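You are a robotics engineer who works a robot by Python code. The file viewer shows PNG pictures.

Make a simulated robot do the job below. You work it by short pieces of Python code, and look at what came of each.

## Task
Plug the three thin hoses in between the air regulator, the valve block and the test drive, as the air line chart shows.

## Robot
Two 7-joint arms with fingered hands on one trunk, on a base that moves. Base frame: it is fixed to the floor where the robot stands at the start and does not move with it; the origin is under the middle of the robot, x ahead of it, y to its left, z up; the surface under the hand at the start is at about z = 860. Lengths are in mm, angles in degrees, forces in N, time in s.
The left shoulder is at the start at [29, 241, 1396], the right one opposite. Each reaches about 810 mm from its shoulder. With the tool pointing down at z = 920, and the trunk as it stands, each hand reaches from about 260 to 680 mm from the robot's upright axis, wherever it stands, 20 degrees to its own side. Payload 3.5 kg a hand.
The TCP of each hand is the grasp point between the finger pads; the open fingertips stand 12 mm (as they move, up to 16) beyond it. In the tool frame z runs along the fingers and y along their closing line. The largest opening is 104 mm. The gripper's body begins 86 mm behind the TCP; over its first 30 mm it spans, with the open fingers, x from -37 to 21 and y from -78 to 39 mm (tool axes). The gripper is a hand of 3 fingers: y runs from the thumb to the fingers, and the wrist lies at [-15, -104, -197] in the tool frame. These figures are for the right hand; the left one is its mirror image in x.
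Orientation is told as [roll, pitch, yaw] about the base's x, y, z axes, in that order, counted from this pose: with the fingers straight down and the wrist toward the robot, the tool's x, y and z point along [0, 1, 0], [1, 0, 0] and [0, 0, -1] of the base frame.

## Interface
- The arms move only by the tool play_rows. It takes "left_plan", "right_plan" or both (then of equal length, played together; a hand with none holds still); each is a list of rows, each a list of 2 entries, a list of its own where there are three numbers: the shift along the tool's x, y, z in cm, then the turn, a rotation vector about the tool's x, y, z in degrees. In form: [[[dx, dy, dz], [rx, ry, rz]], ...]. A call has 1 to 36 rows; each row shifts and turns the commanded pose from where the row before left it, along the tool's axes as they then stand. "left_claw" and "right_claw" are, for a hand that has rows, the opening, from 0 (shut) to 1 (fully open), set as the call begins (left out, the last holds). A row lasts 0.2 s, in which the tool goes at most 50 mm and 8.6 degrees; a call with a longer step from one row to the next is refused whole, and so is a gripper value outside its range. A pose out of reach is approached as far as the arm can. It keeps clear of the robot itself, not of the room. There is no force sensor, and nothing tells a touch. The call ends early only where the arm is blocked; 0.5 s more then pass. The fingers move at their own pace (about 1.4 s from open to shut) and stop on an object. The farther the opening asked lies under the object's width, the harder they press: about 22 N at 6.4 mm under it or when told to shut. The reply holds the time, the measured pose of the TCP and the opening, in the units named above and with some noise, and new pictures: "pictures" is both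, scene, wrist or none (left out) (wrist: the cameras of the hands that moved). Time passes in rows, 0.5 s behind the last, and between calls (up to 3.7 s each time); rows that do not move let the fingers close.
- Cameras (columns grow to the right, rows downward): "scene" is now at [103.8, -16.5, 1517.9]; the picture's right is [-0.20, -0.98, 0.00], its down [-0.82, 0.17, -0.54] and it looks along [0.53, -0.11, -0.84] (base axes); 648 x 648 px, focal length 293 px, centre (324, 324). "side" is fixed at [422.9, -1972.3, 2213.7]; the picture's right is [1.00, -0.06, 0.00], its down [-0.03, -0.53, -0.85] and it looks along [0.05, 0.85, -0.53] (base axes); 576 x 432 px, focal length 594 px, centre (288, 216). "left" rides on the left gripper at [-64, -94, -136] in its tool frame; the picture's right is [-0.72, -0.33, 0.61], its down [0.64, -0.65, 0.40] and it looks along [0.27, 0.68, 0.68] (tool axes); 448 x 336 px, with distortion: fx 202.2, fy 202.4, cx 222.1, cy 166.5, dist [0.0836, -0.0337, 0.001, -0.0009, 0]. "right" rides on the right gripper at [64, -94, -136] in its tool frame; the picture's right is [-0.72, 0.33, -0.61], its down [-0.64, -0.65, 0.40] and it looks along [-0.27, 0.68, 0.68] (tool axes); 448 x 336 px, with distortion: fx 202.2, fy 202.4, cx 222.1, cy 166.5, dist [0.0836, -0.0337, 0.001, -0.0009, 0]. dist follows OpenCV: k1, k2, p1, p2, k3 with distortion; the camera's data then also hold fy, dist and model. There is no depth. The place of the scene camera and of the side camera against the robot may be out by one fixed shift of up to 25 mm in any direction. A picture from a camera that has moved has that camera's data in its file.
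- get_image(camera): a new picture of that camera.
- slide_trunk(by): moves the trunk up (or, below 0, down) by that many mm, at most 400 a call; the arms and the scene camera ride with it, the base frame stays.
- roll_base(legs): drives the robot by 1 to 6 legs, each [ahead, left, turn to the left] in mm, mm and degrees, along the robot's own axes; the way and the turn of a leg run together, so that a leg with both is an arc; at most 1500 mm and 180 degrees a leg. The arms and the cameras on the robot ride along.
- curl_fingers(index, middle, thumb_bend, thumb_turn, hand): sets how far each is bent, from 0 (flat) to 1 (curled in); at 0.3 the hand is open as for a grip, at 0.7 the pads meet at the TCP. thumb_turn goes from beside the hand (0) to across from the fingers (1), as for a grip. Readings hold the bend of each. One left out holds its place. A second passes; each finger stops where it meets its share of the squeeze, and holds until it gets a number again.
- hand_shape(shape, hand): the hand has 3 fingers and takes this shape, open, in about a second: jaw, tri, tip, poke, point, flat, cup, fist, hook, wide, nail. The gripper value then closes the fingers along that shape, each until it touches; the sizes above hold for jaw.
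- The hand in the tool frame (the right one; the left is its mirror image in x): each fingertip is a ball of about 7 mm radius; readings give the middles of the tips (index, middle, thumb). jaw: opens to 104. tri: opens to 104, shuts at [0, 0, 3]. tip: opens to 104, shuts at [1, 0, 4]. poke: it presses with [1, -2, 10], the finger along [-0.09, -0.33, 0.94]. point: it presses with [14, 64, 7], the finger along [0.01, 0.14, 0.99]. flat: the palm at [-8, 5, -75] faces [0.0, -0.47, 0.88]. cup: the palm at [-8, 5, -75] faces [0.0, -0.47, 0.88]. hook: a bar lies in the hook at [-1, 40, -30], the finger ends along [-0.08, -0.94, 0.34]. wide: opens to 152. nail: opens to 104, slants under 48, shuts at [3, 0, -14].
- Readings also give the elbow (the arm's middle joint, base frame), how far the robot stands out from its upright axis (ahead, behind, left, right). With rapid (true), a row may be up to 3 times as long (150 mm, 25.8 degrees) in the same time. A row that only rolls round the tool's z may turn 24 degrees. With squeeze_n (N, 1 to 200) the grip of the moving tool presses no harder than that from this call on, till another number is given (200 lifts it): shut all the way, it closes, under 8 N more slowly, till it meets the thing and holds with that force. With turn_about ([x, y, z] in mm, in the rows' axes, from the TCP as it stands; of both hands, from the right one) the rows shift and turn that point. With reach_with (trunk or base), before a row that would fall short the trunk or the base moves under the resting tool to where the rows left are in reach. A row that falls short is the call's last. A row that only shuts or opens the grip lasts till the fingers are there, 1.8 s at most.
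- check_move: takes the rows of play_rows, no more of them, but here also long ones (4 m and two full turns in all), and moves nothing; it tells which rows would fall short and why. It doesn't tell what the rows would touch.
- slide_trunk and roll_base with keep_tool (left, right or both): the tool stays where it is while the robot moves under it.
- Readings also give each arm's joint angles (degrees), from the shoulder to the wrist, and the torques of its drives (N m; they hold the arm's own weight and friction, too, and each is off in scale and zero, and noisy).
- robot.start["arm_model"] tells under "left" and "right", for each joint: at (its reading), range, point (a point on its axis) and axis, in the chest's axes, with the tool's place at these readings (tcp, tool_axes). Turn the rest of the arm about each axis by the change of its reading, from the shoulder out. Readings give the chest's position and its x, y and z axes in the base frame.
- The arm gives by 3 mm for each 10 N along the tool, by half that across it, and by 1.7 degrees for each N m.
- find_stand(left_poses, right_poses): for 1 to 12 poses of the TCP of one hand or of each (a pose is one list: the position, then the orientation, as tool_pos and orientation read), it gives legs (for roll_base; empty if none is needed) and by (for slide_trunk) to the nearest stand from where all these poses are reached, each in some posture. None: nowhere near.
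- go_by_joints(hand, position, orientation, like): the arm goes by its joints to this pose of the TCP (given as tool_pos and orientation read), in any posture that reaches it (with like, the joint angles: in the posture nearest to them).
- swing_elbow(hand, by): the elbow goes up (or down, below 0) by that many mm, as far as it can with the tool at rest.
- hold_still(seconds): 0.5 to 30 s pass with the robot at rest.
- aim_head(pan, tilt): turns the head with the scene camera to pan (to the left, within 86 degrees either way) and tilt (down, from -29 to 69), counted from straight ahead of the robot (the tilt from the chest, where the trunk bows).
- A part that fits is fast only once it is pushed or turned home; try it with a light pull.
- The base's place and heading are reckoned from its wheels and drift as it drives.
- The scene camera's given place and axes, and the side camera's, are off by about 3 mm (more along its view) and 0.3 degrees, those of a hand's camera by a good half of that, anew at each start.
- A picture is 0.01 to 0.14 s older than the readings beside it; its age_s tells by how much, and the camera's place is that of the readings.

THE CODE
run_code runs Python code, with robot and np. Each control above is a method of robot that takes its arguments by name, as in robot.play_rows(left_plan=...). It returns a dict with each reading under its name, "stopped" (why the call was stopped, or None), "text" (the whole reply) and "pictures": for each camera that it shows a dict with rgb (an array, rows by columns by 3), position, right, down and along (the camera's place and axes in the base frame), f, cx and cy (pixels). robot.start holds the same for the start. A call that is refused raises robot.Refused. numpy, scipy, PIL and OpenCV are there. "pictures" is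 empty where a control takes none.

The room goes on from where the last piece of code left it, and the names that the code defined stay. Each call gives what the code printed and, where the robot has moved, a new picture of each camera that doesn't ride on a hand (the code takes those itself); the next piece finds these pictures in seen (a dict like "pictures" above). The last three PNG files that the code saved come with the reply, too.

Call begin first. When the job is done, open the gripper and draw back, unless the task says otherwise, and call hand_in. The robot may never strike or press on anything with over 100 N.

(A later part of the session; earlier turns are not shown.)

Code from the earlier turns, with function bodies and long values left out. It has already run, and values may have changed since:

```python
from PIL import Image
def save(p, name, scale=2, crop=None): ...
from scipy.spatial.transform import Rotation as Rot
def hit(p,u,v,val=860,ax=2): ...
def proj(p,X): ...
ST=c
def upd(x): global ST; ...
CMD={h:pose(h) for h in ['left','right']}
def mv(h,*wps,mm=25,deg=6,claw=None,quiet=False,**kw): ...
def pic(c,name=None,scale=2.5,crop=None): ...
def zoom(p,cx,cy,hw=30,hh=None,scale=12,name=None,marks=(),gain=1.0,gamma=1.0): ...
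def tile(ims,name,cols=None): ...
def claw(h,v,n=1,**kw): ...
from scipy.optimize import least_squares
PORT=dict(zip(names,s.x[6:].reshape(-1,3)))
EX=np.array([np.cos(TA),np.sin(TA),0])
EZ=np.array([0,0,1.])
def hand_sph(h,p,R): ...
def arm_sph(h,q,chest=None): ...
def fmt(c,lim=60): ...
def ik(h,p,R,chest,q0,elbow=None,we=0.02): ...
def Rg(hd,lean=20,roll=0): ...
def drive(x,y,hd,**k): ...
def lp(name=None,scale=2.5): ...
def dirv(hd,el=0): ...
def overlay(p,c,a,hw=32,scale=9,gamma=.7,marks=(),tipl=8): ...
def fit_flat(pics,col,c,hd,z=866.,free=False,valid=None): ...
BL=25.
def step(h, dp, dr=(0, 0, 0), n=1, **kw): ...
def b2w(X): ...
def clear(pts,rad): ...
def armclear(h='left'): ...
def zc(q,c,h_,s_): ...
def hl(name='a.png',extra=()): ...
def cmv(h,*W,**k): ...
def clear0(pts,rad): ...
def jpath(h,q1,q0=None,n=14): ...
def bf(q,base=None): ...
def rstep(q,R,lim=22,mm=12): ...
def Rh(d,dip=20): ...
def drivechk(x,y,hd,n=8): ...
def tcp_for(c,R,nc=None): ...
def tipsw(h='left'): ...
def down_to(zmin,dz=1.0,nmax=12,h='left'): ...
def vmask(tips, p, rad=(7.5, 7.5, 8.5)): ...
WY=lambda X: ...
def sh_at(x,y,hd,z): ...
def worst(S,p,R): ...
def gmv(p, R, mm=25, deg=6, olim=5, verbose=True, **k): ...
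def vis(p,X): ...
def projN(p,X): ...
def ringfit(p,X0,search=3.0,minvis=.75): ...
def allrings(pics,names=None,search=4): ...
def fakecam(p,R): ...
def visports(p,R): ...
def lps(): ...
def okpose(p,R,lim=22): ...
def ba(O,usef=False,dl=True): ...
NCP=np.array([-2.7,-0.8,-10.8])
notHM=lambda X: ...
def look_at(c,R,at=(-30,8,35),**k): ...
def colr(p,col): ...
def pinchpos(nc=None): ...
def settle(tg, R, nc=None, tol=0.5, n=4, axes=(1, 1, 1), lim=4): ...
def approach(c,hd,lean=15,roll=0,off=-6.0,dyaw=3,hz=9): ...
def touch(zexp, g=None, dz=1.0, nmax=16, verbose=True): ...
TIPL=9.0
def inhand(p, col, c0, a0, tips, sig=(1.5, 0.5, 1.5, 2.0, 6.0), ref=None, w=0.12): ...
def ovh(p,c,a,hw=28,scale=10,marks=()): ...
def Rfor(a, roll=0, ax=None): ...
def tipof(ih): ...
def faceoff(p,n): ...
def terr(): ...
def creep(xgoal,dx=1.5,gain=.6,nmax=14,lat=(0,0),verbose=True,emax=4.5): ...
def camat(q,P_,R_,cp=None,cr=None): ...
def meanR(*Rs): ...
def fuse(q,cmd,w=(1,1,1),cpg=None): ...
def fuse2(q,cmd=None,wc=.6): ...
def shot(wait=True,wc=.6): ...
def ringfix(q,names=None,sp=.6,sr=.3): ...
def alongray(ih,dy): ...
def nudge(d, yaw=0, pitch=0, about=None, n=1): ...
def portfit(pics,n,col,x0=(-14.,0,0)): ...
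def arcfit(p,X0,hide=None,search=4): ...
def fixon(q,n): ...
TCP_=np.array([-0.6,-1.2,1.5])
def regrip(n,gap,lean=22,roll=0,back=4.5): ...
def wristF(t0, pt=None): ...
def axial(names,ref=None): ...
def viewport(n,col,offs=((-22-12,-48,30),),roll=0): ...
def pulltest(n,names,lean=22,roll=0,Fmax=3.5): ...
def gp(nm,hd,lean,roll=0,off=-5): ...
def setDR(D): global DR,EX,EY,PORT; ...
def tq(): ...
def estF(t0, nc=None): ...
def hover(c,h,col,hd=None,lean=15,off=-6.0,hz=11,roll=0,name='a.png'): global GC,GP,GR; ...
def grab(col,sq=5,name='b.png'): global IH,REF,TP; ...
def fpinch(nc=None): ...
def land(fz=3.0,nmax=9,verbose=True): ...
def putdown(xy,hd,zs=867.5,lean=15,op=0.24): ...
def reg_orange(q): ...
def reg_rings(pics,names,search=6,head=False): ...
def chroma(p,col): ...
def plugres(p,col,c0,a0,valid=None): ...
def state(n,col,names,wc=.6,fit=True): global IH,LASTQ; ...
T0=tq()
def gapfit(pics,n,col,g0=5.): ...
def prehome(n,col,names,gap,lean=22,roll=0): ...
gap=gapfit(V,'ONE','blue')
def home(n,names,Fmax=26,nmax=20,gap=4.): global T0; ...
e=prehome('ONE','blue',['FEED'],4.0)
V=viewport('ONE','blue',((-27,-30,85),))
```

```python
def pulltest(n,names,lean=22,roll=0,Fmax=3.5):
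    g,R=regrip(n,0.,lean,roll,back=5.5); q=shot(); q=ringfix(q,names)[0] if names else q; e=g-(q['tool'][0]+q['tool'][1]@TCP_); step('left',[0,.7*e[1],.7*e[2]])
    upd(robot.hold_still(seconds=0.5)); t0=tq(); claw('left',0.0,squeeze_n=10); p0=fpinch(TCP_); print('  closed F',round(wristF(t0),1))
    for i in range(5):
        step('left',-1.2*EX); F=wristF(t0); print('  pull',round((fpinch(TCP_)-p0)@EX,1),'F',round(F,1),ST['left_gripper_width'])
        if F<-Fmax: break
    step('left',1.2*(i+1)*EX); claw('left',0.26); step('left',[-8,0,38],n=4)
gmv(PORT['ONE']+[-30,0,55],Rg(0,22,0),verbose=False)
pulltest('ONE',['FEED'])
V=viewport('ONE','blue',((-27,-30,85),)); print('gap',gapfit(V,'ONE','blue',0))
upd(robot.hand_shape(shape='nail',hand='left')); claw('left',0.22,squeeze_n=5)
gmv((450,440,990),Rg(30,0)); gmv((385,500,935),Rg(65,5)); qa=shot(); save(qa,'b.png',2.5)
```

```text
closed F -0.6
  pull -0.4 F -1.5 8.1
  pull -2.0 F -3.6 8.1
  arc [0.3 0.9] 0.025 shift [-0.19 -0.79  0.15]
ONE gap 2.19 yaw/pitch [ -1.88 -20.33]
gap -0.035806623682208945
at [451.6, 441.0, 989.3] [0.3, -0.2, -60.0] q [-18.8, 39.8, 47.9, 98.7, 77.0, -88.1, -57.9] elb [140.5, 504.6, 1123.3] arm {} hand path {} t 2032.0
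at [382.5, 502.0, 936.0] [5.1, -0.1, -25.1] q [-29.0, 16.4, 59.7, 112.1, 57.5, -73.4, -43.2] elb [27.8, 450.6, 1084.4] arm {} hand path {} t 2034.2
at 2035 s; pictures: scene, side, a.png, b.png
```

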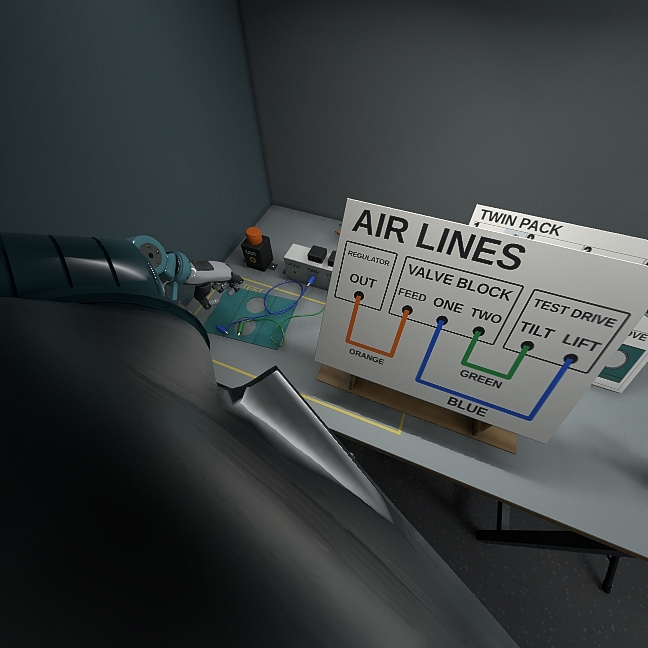

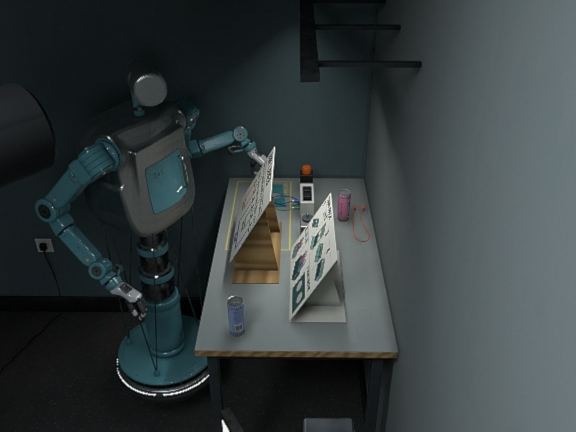

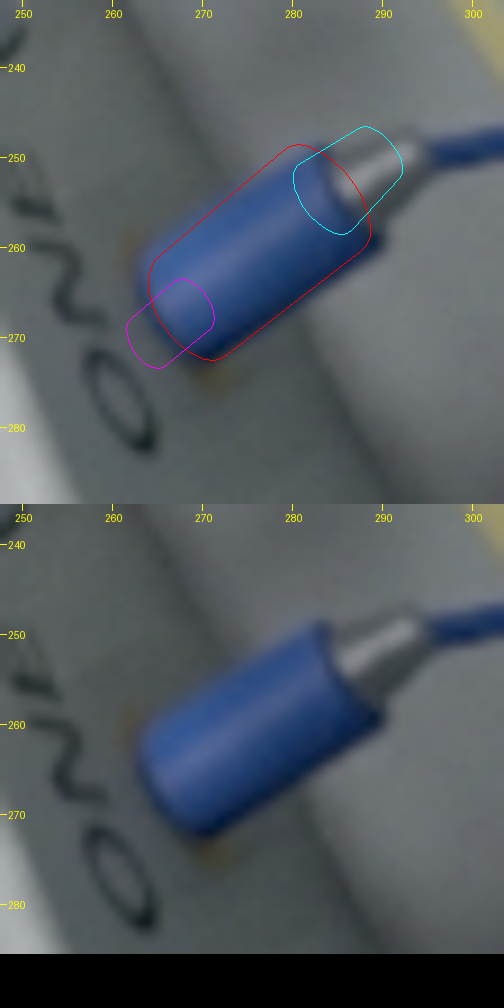

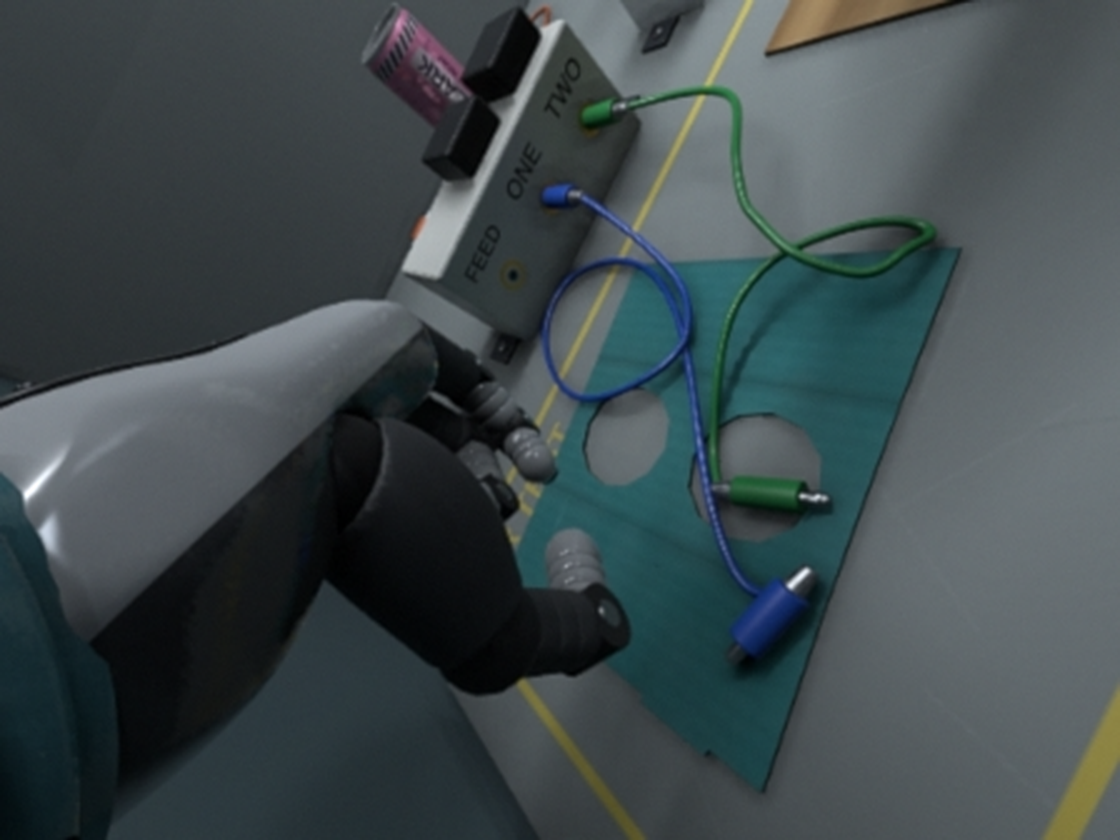

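```python
gmv((375,520,925),Rg(110,5)); qb=shot(); save(qb,'b.png',2.5)
c0=hit(qa,308,248,870); print(c0)
def fit3d(pics,col,c,hd,pit=0):
    x=np.r_[c,hd,pit]; mk=lambda x:(x[:3],dirv(x[3])*np.cos(np.radians(x[4]))+EZ*np.sin(np.radians(x[4])))
    for it in range(4):
        F=[plugres(p,col,*mk(x),notHM) for p in pics]
        x=least_squares(lambda x:np.concatenate([f(*mk(x)) for f in F]),x,loss='soft_l1',f_scale=.3).x
    print(x); return mk(x)+(x,)
tile([zc(q,c0,45,7) for q in (qa,qb)],'a.png')
```

```text
at [374.0, 519.6, 924.5] [4.8, 0.0, 20.0] q [-16.9, 1.9, 60.7, 121.2, 18.3, -74.4, -6.4] elb [36.5, 360.8, 1046.5] arm {} hand path {} t 2037.2
[338.62 501.85 870.  ]
at 2038 s; pictures: scene, side, b.png, a.png
```

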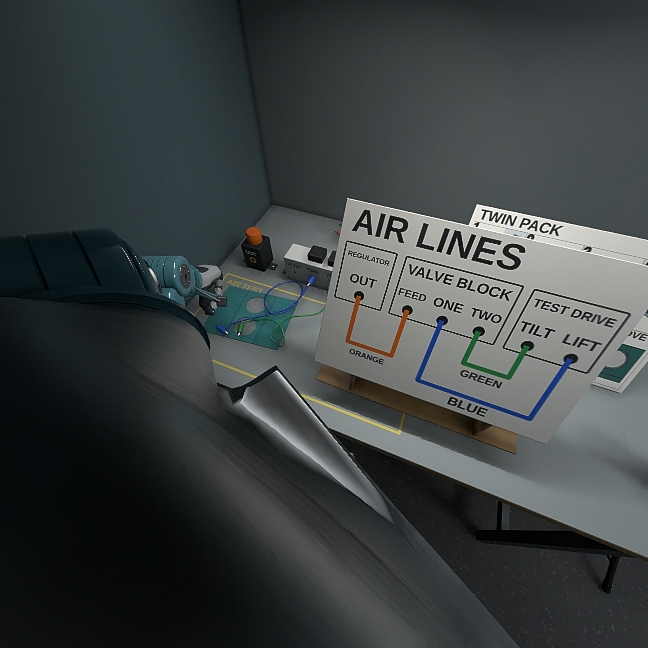

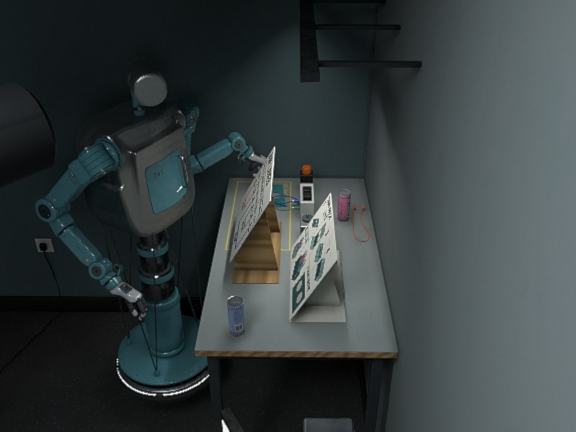

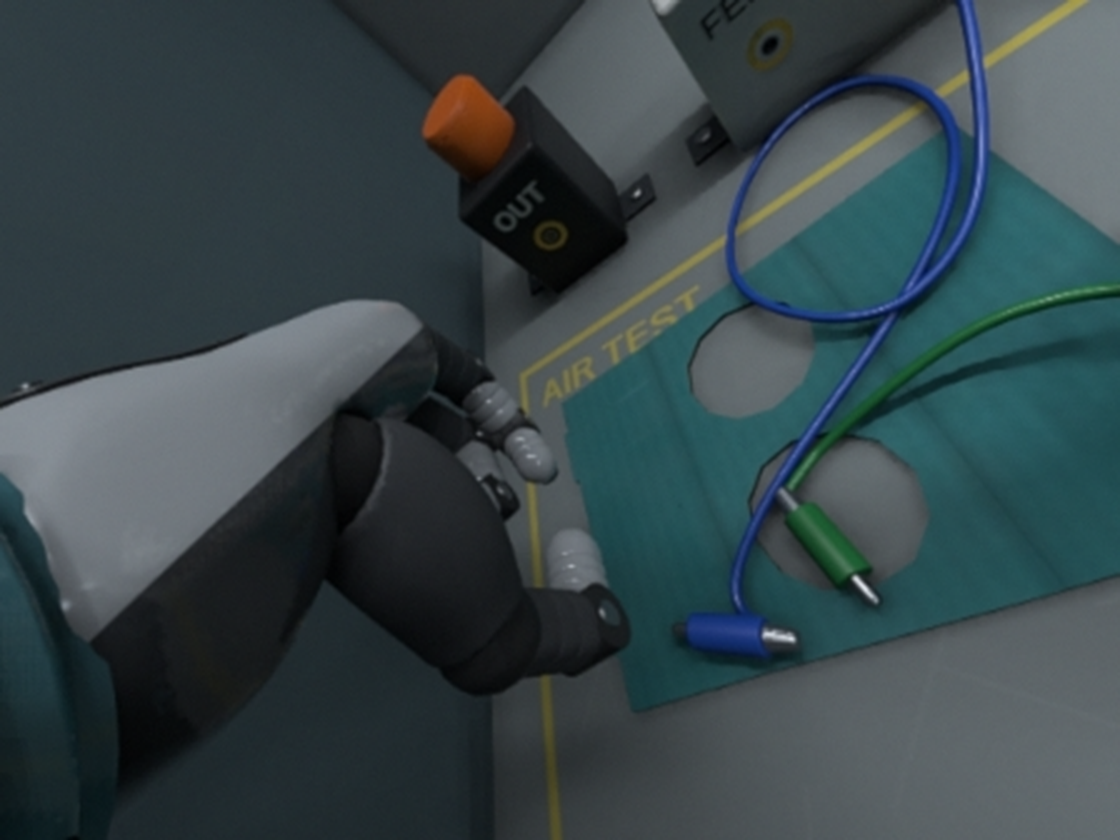

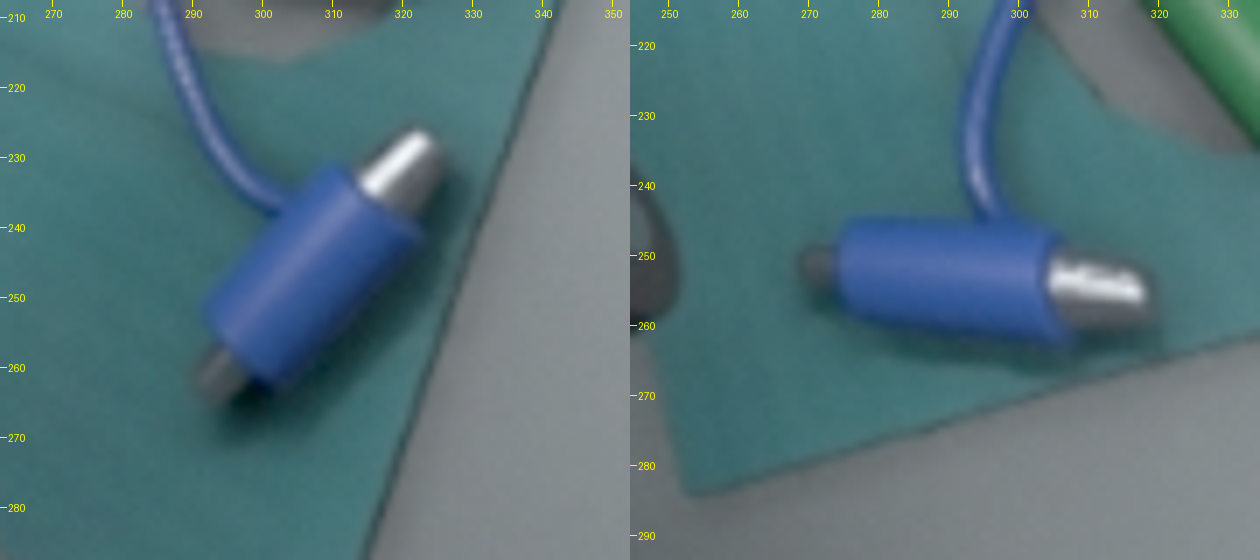

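```python
c,a,x=fit3d([qa,qb],'blue',np.array([340,502,869.]),70,-8)
cb2=np.r_[c[:2],868.5]; hb2=x[3]
R=Rg(hb2+3,15); gmv(tcp_for(cb2+[0,0,60],R,NCP),R)
hover(cb2,hb2,'blue',off=1.5)
```

```text
[340.18 500.61 871.81  75.74  -7.4 ]
at [341.3, 506.1, 918.7] [15.2, -0.2, -11.1] q [-45.3, 11.4, 48.7, 123.7, 36.4, -52.5, -18.2] elb [-45.0, 454.9, 1123.1] arm {} hand path {} t 2039.5
at [344.3, 508.3, 869.3] [15.2, -0.2, -11.1] q [-43.1, 11.3, 43.4, 114.9, 33.8, -44.5, -20.0] elb [-38.6, 452.4, 1112.7] arm {} hand path {'table': 27} t 2041.2
plug [341.46 502.22 868.5 ] 78.9 pinch->goal [  0.55   1.26 -10.03] cmd-P [-0.66 -0.4   0.95]
at 2042 s; pictures: scene, side, a.png
```

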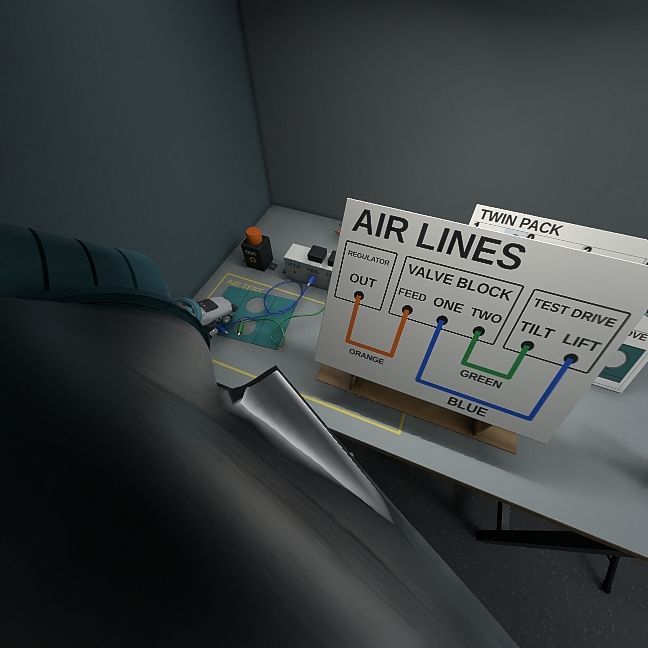

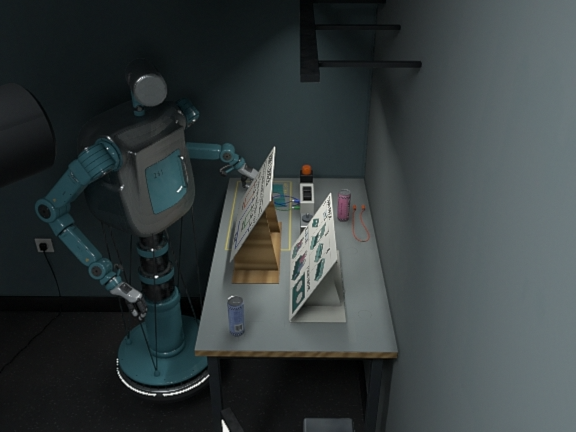

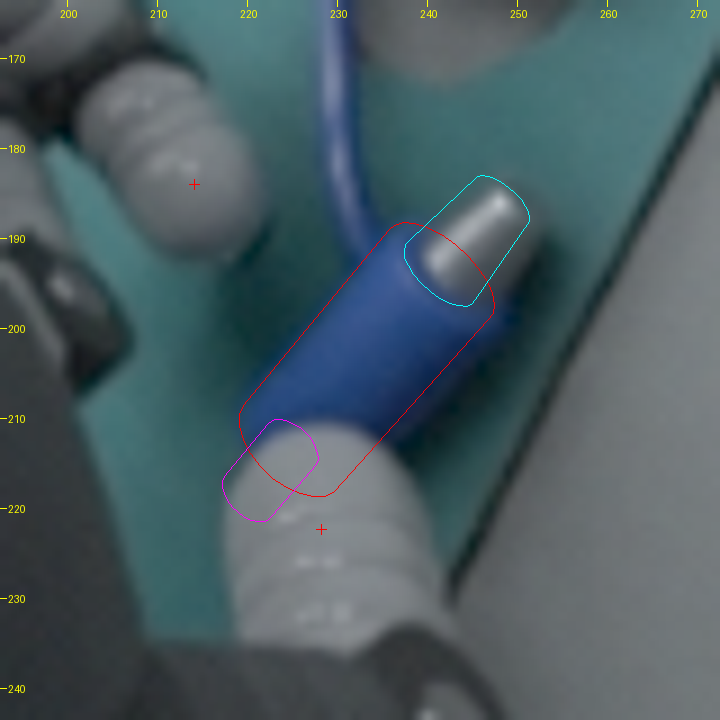

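```python
tg=GP+[-1.2,-1.5,0.5]
mv('left',(tg,GR),mm=3,quiet=True); print(fpinch())
GC=(np.array([340.2,500.6,871.]),76); grab('blue')
```

```text
[339.86 503.23 868.43]
closed w 4.9 in hand (array([ -6.37,  -3.94, -13.98]), array([ 0.96, -0.05,  0.26])) tips [-4.5, 8.5, -12.1] [-3.1, -15.2, -15.0]
lifted w 3.6 (array([ -6.6 ,  -3.73, -13.5 ]), array([ 0.97, -0.05,  0.23]), array([-0.15,  0.24,  0.37,  0.43, -1.72]))
at 2047 s; pictures: scene, side, b.png
```

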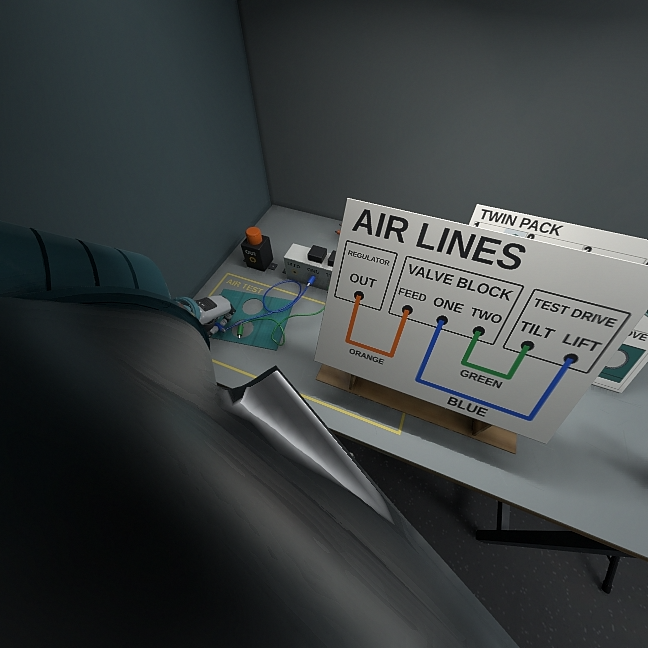

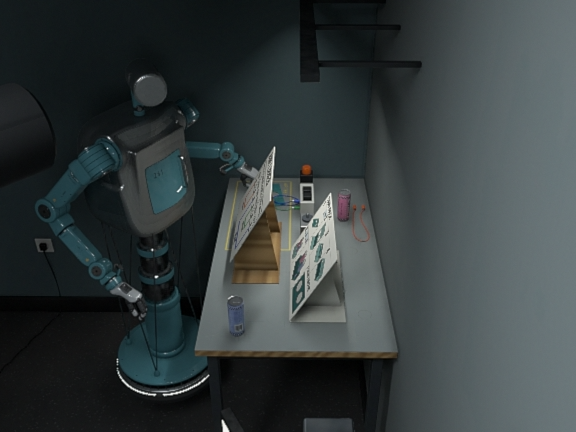

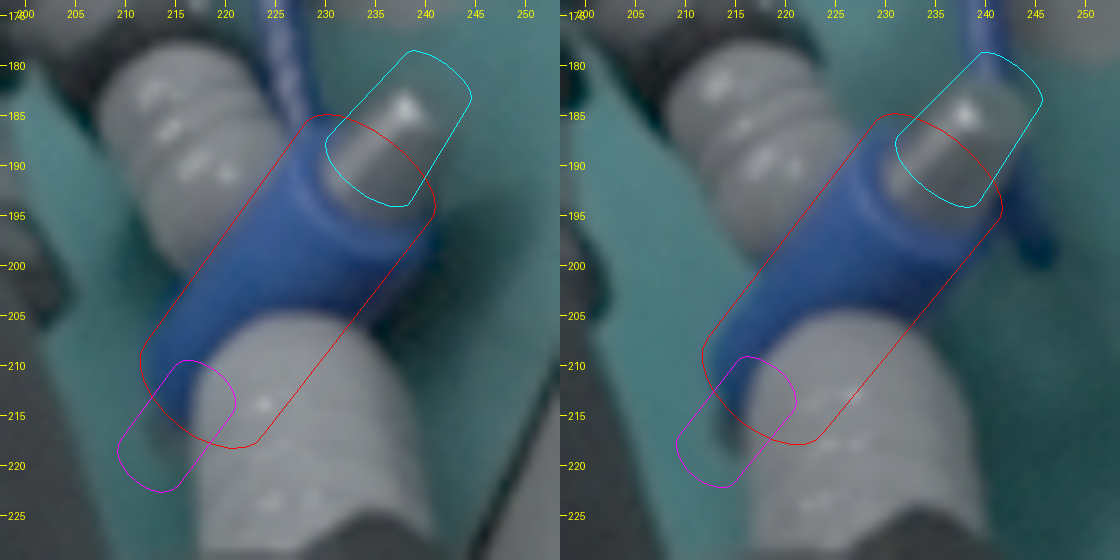

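```python
R=CMD['left'][1]
gmv(CMD['left'][0]+[0,5,50],R,mm=12,verbose=False)
gmv((380,530,930),Rg(70,10),mm=12,deg=4,verbose=False)
gmv((450,525,890),Rg(60,5),mm=12,deg=4)
q=shot(); print(ST['left_gripper_width']); save(q,'a.png',2.5); zoom(q,228,200,35,scale=8,gamma=.7).save('c.png')
sc=pic('scene'); save(sc,'b.png',5,(180,220,360,380))
```

```text
at [451.7, 526.6, 888.8] [5.5, 0.0, -30.2] q [-36.2, 41.2, 40.1, 88.2, 75.5, -48.2, -45.7] elb [90.5, 533.8, 1150.9] arm {'lwall': 26} hand path {'lwall': 20} t 2053.7
3.6
at 2054 s; pictures: scene, side, a.png, c.png, b.png
```

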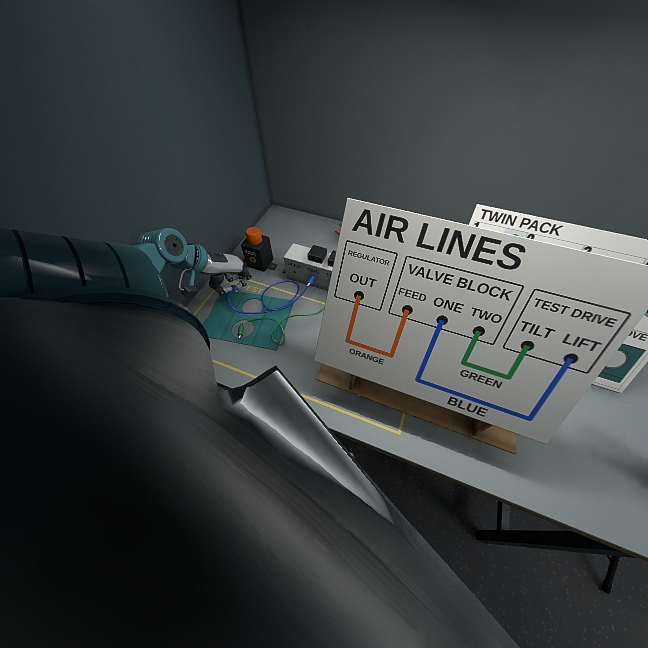

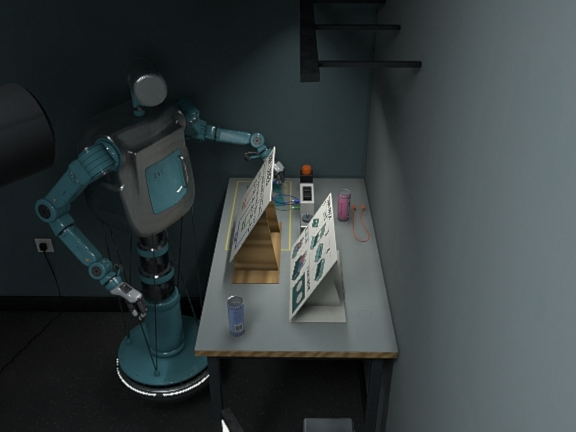

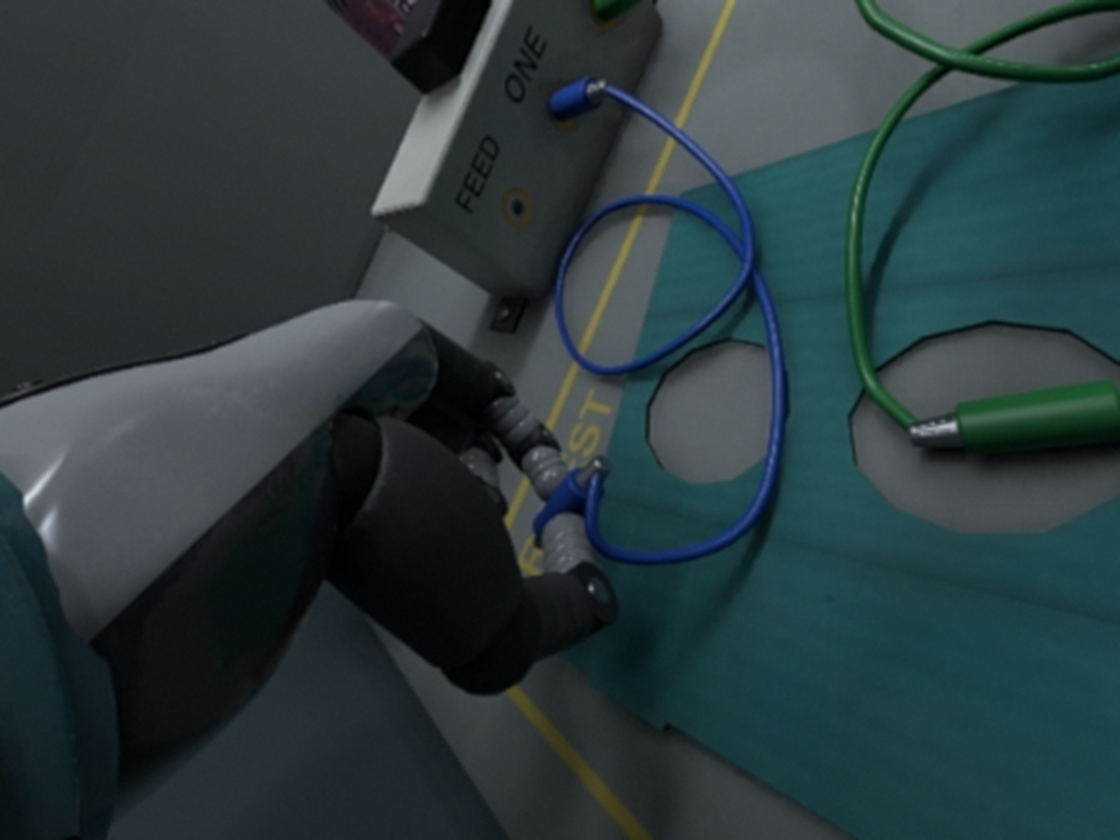

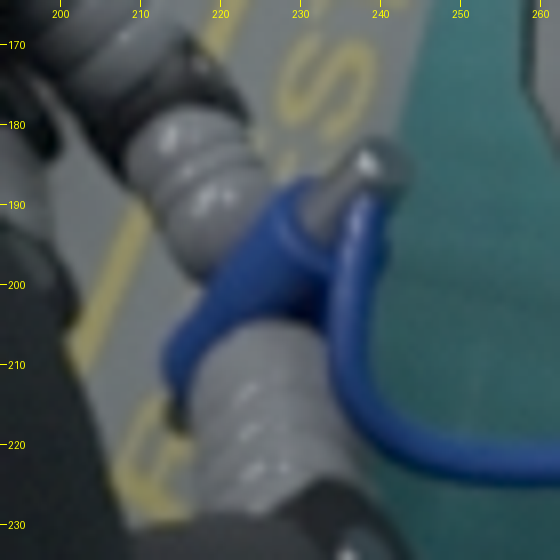

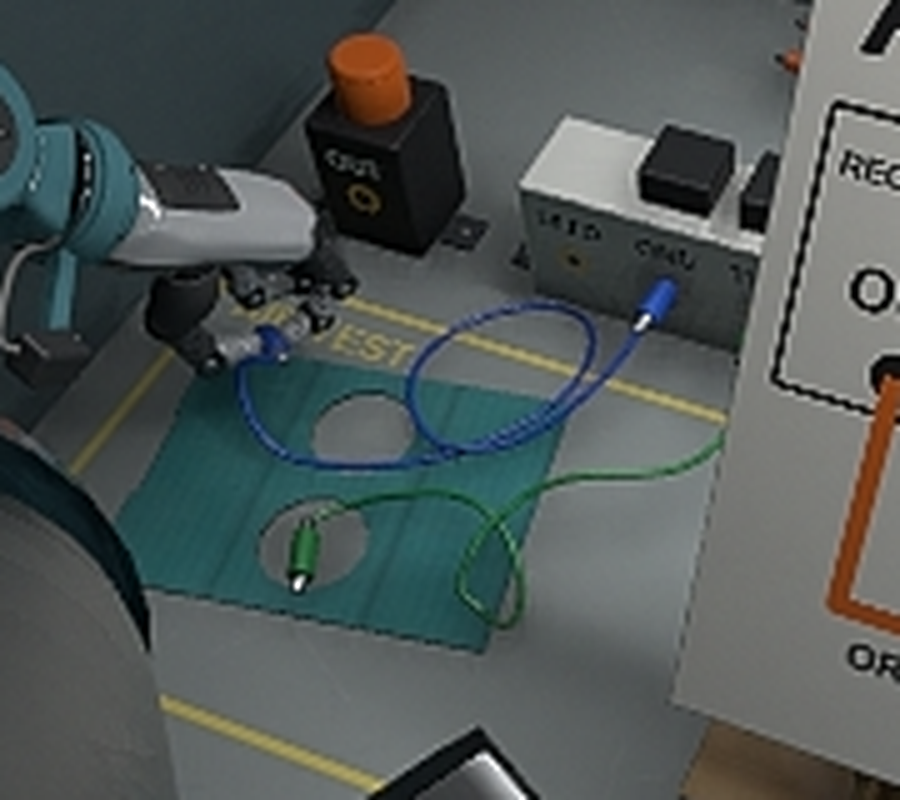

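```python
gmv((450,480,980),Rg(50,5),mm=15,deg=4,verbose=False)
gmv((440,360,980),Rg(10,5),mm=15,deg=4,verbose=False)
gmv((430,320,920),Rg(0,5),mm=15,deg=4,verbose=False)
gmv((420,275,895),Rg(-5,5),mm=12,deg=4)
q=shot(); print(ST['left_gripper_width']); save(q,'a.png',2.5); zoom(q,228,200,35,scale=8,gamma=.6).save('c.png')
sc=pic('scene'); save(sc,'b.png',5,(180,220,360,380))
```

```text
at [420.2, 274.2, 894.5] [5.0, 0.1, -94.8] q [-11.8, 43.9, 8.8, 100.6, 78.1, -71.6, -74.3] elb [173.8, 491.2, 1115.4] arm {} hand path {} t 2069.8
3.3
at 2070 s; pictures: scene, side, a.png, c.png, b.png
```

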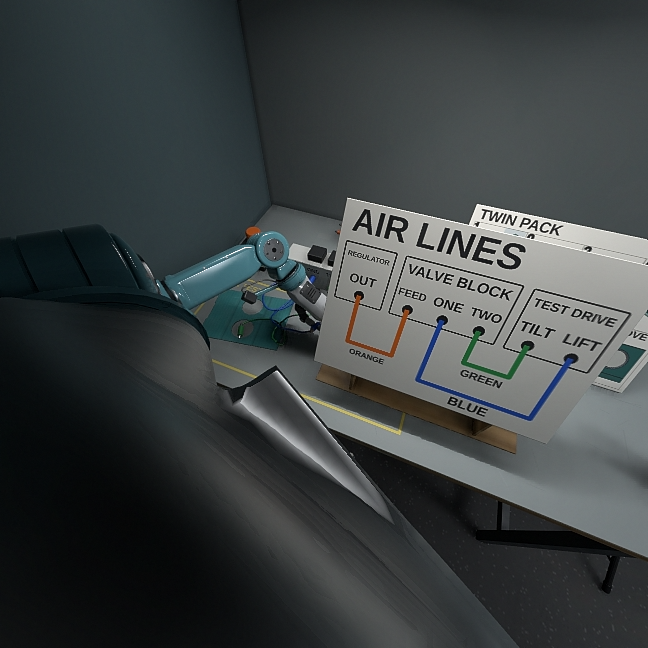

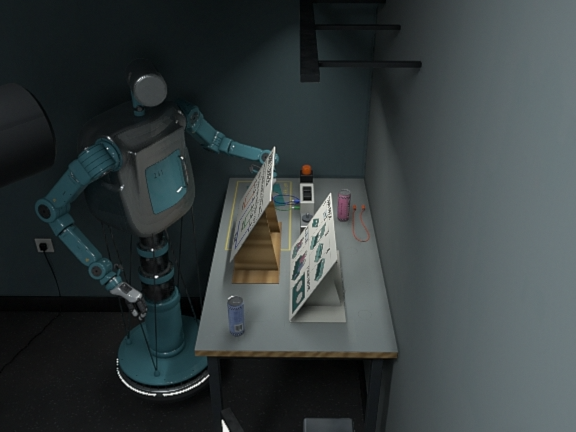

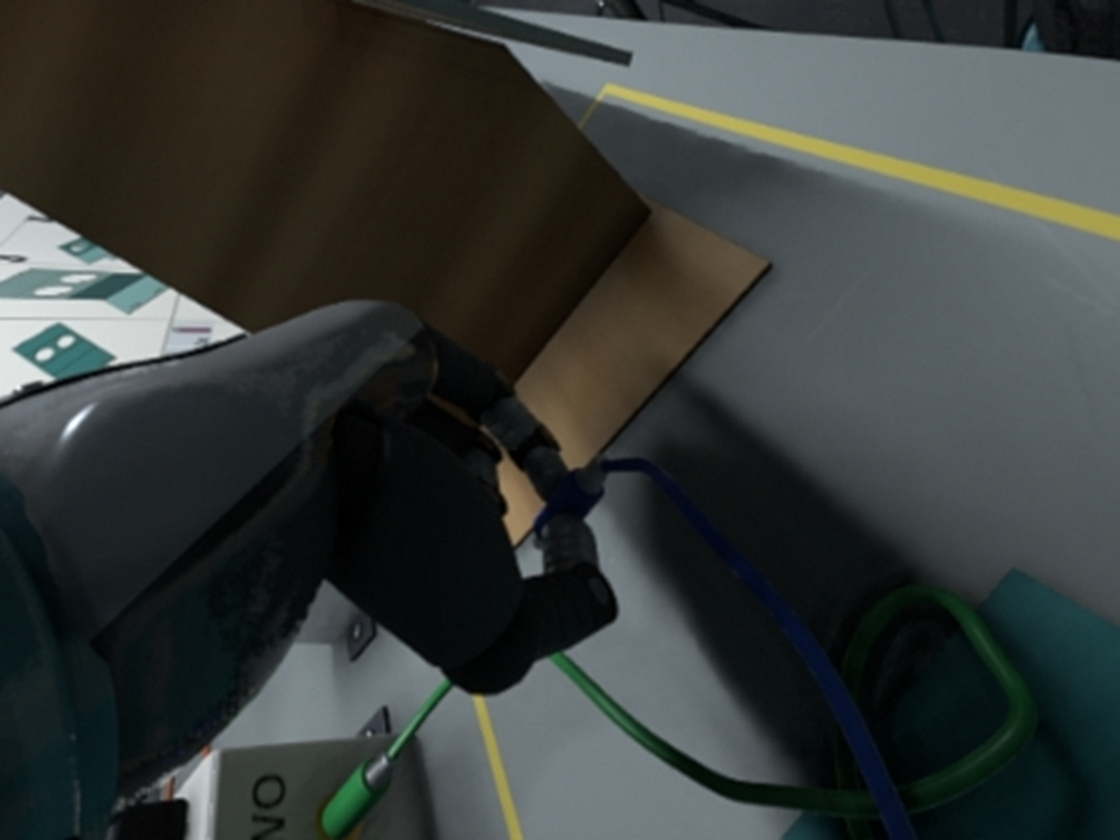

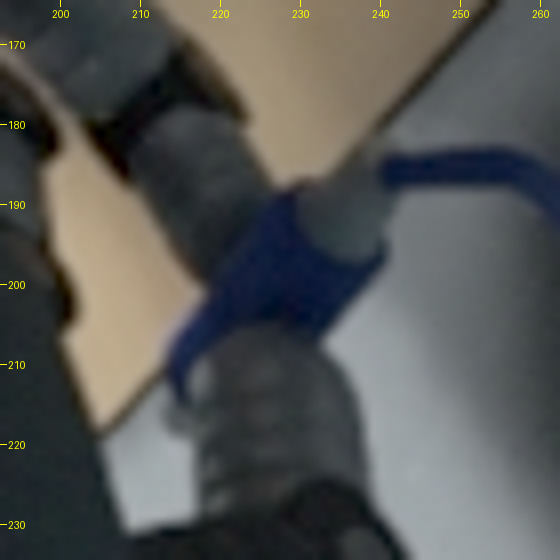

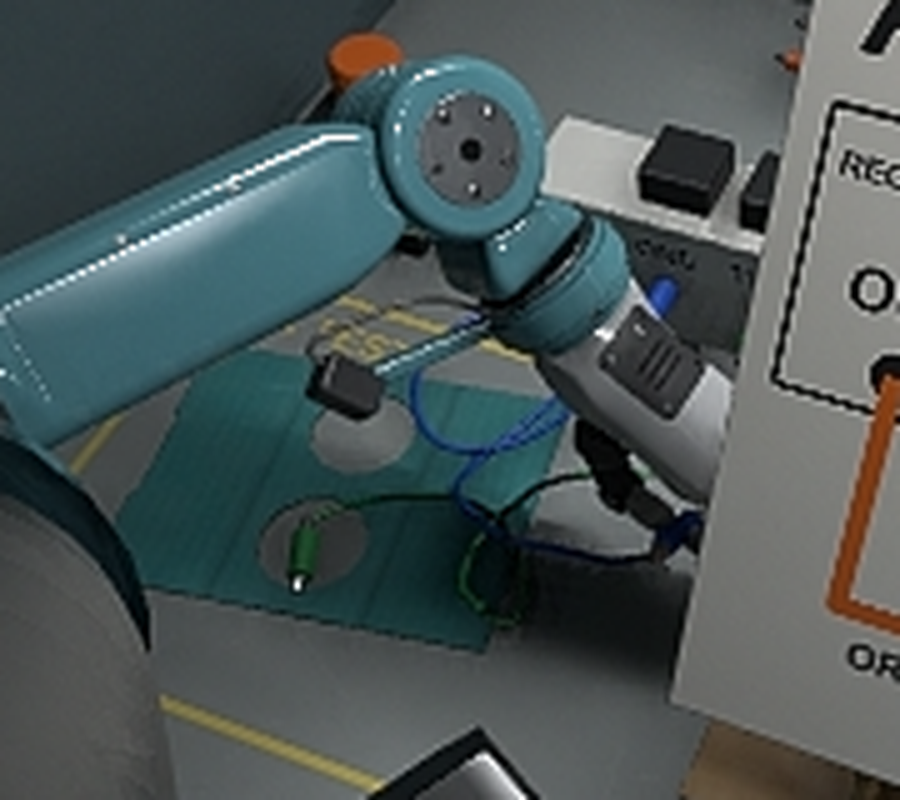

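```python
R=Rg(-3,24); nc=np.array([-3,-1,-12.])
gmv(tcp_for([432,278,885],R,nc),R,mm=10,deg=3)
gmv(tcp_for([432,278,869.5],R,nc),R,mm=4); print(fpinch(nc))
claw('left',0.24); step('left',[3,0,30],n=4)
R=Rg(0,15); q=fuse2(look_at(np.array([430,278,866.]),R,at=(-32,5,35)),CMD['left'][0]); save(q,'a.png',2.5)
cb2,hb2=fit_flat([q],'blue',np.array([430,278,866.]),0,valid=notHM); print(cb2,hb2); overlay(q,cb2,dirv(hb2),hw=35,scale=8,gamma=.55).save('b.png')
```

```text
at [439.7, 277.7, 874.3] [24.0, 0.0, -92.8] q [-20.7, 36.7, 13.1, 104.7, 70.5, -54.4, -86.8] elb [122.1, 487.6, 1102.6] arm {} hand path {'table': 31} t 2072.2
at [440.7, 276.5, 861.4] [24.1, -0.3, -92.8] q [-19.8, 35.9, 11.8, 102.0, 71.0, -53.2, -89.1] elb [123.6, 481.7, 1097.0] arm {} hand path {'table': 16} t 2073.2
[432.89 278.37 871.38]
code331:16: RuntimeWarning: divide by zero encountered in divide
  al=np.clip((v-lo)/np.maximum(hi-lo,.3*(top-lo)),0,1)
code331:16: RuntimeWarning: invalid value encountered in divide
  al=np.clip((v-lo)/np.maximum(hi-lo,.3*(top-lo)),0,1)
Traceback (most recent call last):
  File "code345", line 6, in <module>
    cb2,hb2=fit_flat([q],'blue',np.array([430,278,866.]),0,valid=notHM); print(cb2,hb2); overlay(q,cb2,dirv(hb2),hw=35,scale=8,gamma=.55).save('b.png')
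            ~~~~~~~~^^^^^^^^^^^^^^^^^^^^^^^^^^^^^^^^^^^^^^^^^^^^^^^^^^^
  File "code26", line 37, in fit_flat
    s=least_squares(lambda x:np.concatenate([f(np.r_[x[:2],z],dirv(x[2])) for f in F]),np.r_[c[:2],hd],loss='soft_l1',f_scale=.3); c,hd=np.r_[s.x[:2],z],s.x[2]
ValueError: Residuals are not finite in the initial point.
at 2077 s; pictures: scene, side, a.png
```

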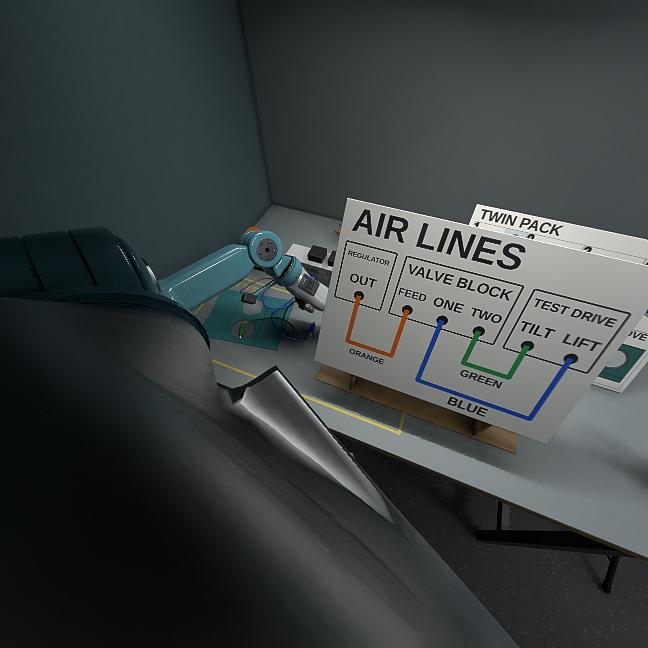

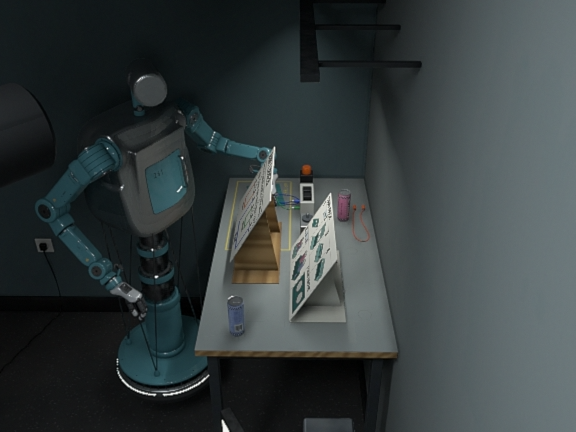

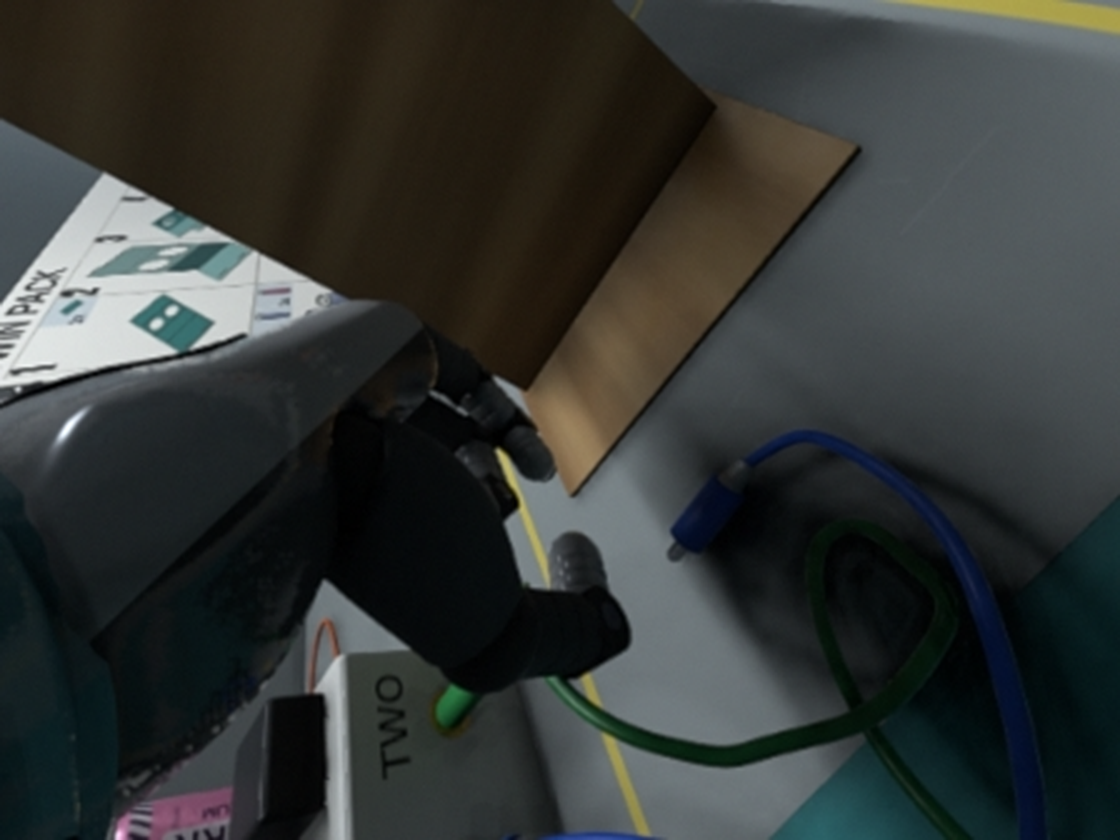

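```python
cb2,hb2=fit_flat([q],'blue',hit(q,283,207,866),15,valid=notHM); print(cb2,hb2); overlay(q,cb2,dirv(hb2),hw=35,scale=8,gamma=.55).save('b.png')
cb2w=b2w(cb2)
def chest_at(x,y,hd,dz=0):
    bx,by,h0=ST['robot x, y, heading']; Rz=Rot.from_euler('z',hd-h0,degrees=True).as_matrix(); cp=np.array(ST['chest position'])
    return Rz@(cp-[bx,by,0])+[x,y,dz],Rz@np.array(ST['chest axes']).T
q0=np.array(ST['left_joint angles'])
for n in ('LIFT','TILT'):
  for lean,roll in ((12,5),(12,15),(15,10),(15,20),(20,10),(20,20)):
    R=Rg(0,lean,roll); out=[]
    for d in (45,19):
        p=tcp_for(PORT[n]-d*EX,R,NCP); c=clear(*hand_sph('left',p,R)); out.append(fmt(c,32))
    for st in ((-40,93,-27),(0,150,-27),(10,200,-45)):
        ch=chest_at(*st); qq,e,E=ik('left',p,R,ch,q0); c=clear(*arm_sph('left',qq,ch)); out.append((round(e),round(c['chart']),int(qq[5]),int(qq[3])))
    print(n,lean,roll,out)
```

```text
[429.29 294.1  866.  ] 7.914764625441959
LIFT 12 5 [{'chart': 20, 'sign2': 32, 'drive': 24}, {'chart': 21, 'sign2': 19, 'drive': 1}, (0, -6, -66, 72), (0, 18, -62, 80), (0, 35, -61, 96)]
LIFT 12 15 [{'chart': 19, 'drive': 25}, {'sign2': 25, 'drive': 0}, (0, 11, -64, 68), (0, 37, -57, 78), (0, 53, -53, 94)]
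LIFT 15 10 [{'chart': 16, 'drive': 27}, {'chart': 28, 'sign2': 22, 'drive': 3}, (0, 1, -62, 73), (0, 29, -54, 82), (0, 39, -55, 97)]
LIFT 15 20 [{'chart': 13, 'drive': 26}, {'sign2': 29, 'drive': 0}, (0, 16, -61, 68), (0, 39, -55, 78), (0, 58, -48, 94)]
LIFT 20 10 [{'chart': 7, 'drive': 29}, {'chart': 26, 'sign2': 23, 'drive': 5}, (0, 1, -58, 77), (0, 19, -53, 85), (0, 31, -51, 100)]
LIFT 20 20 [{'chart': 5, 'drive': 28}, {'chart': 30, 'sign2': 29, 'drive': 3}, (0, 15, -57, 73), (0, 35, -51, 82), (0, 50, -44, 97)]
TILT 12 5 [{'chart': 25, 'drive': 25}, {'drive': -1}, (0, 33, -67, 74), (0, 49, -66, 84), (0, 65, -60, 100)]
TILT 12 15 [{'chart': 27, 'drive': 25}, {'drive': -1}, (0, 49, -67, 69), (0, 70, -62, 81), (0, 87, -53, 97)]
TILT 15 10 [{'chart': 22, 'drive': 27}, {'drive': 1}, (0, 42, -64, 75), (0, 57, -61, 85), (0, 71, -54, 100)]
TILT 15 20 [{'chart': 25, 'drive': 27}, {'drive': 1, 'valve': 28}, (0, 55, -65, 69), (0, 76, -59, 81), (0, 92, -49, 96)]
TILT 20 10 [{'chart': 15, 'drive': 29}, {'drive': 3}, (0, 38, -59, 79), (0, 53, -57, 88), (0, 63, -51, 103)]
TILT 20 20 [{'chart': 19, 'drive': 29}, {'drive': 3}, (0, 55, -60, 73), (0, 72, -54, 84), (0, 85, -45, 99)]
at 2077 s; pictures: b.png
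```

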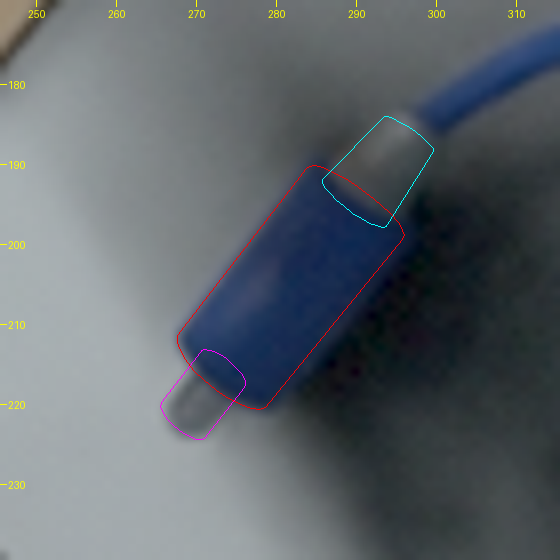

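```python
gmv((500,290,950),Rg(10,15,5))
drive(0,175,-36,keep_tool='left'); print(fmt(armclear(),100),fmt(armclear('right'),100))
V=[shot()]
gmv(tcp_for([525,230,965],Rg(15,15,10),NCP),Rg(15,15,10)); V.append(shot())
gmv(tcp_for([530,170,975],Rg(5,15,15),NCP),Rg(5,15,15)); V.append(shot())
reg_rings(V,['LIFT','TILT'],search=7)
tile([Image.fromarray(q['rgb']).resize((672,504),Image.LANCZOS) for q in V],'a.png')
```

```text
at [500.1, 290.5, 950.3] [14.8, -5.0, -79.6] q [-9.7, 43.2, 17.5, 101.3, 75.2, -64.5, -66.7] elb [177.9, 491.2, 1118.8] arm {} hand path {} t 2078.0
left [500.7, 289.0, 949.1] [15.0, -5.0, -80.3] w 25.3 q [-24.4, 35.6, 23.7, 119.2, 63.3, -60.6, -52.7] elb [210.3, 549.2, 1107.9]
right [-44.4, -133.4, 733.4] [0.0, -9.9, -35.6] w 20.8 q [-47.5, 9.6, 0.7, 97.6, -18.5, -0.5, 28.0] elb [-311.2, 44.5, 1118.8]
 base [-5.0, 181.2, -35.9] chest [11.9, 168.5, 1331.9] [0.8082, -0.5869, -0.0483] out [381.0, 243.0, 506.0, 342.0] t 2080.8
{'lwall': 26} {}
 elbow lowered 26 -> 59
at [531.9, 229.7, 956.0] [15.0, -9.9, -75.2] q [-9.4, 23.6, 20.1, 116.2, 51.7, -66.9, -50.2] elb [220.1, 477.3, 1062.0] arm {} hand path {} t 2083.6
at [536.3, 166.6, 964.8] [15.1, -15.0, -85.1] q [-1.2, 24.3, 12.9, 110.1, 58.6, -65.8, -56.8] elb [255.4, 451.0, 1059.1] arm {} hand path {} t 2085.1
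[(0, 'LIFT', array([ 0., -0.]), np.float64(0.29)), (0, 'TILT', array([-7.2,  8.7]), np.float64(0.67)), (1, 'LIFT', array([ 0.1, -0.3]), np.float64(0.39)), (1, 'TILT', array([ 0.2, -0.2]), np.float64(0.58)), (2, 'LIFT', array([0.2, 0.8]), np.float64(0.53)), (2, 'TILT', array([0.4, 1.2]), np.float64(0.83))]
shift [ 2.24  1.03 -0.  ] res [-0.63  1.28  6.52 -7.33 -0.96  1.68 -1.19  1.74 -1.09  0.82 -1.49  0.75 -0.08]
at 2086 s; pictures: scene, side
```

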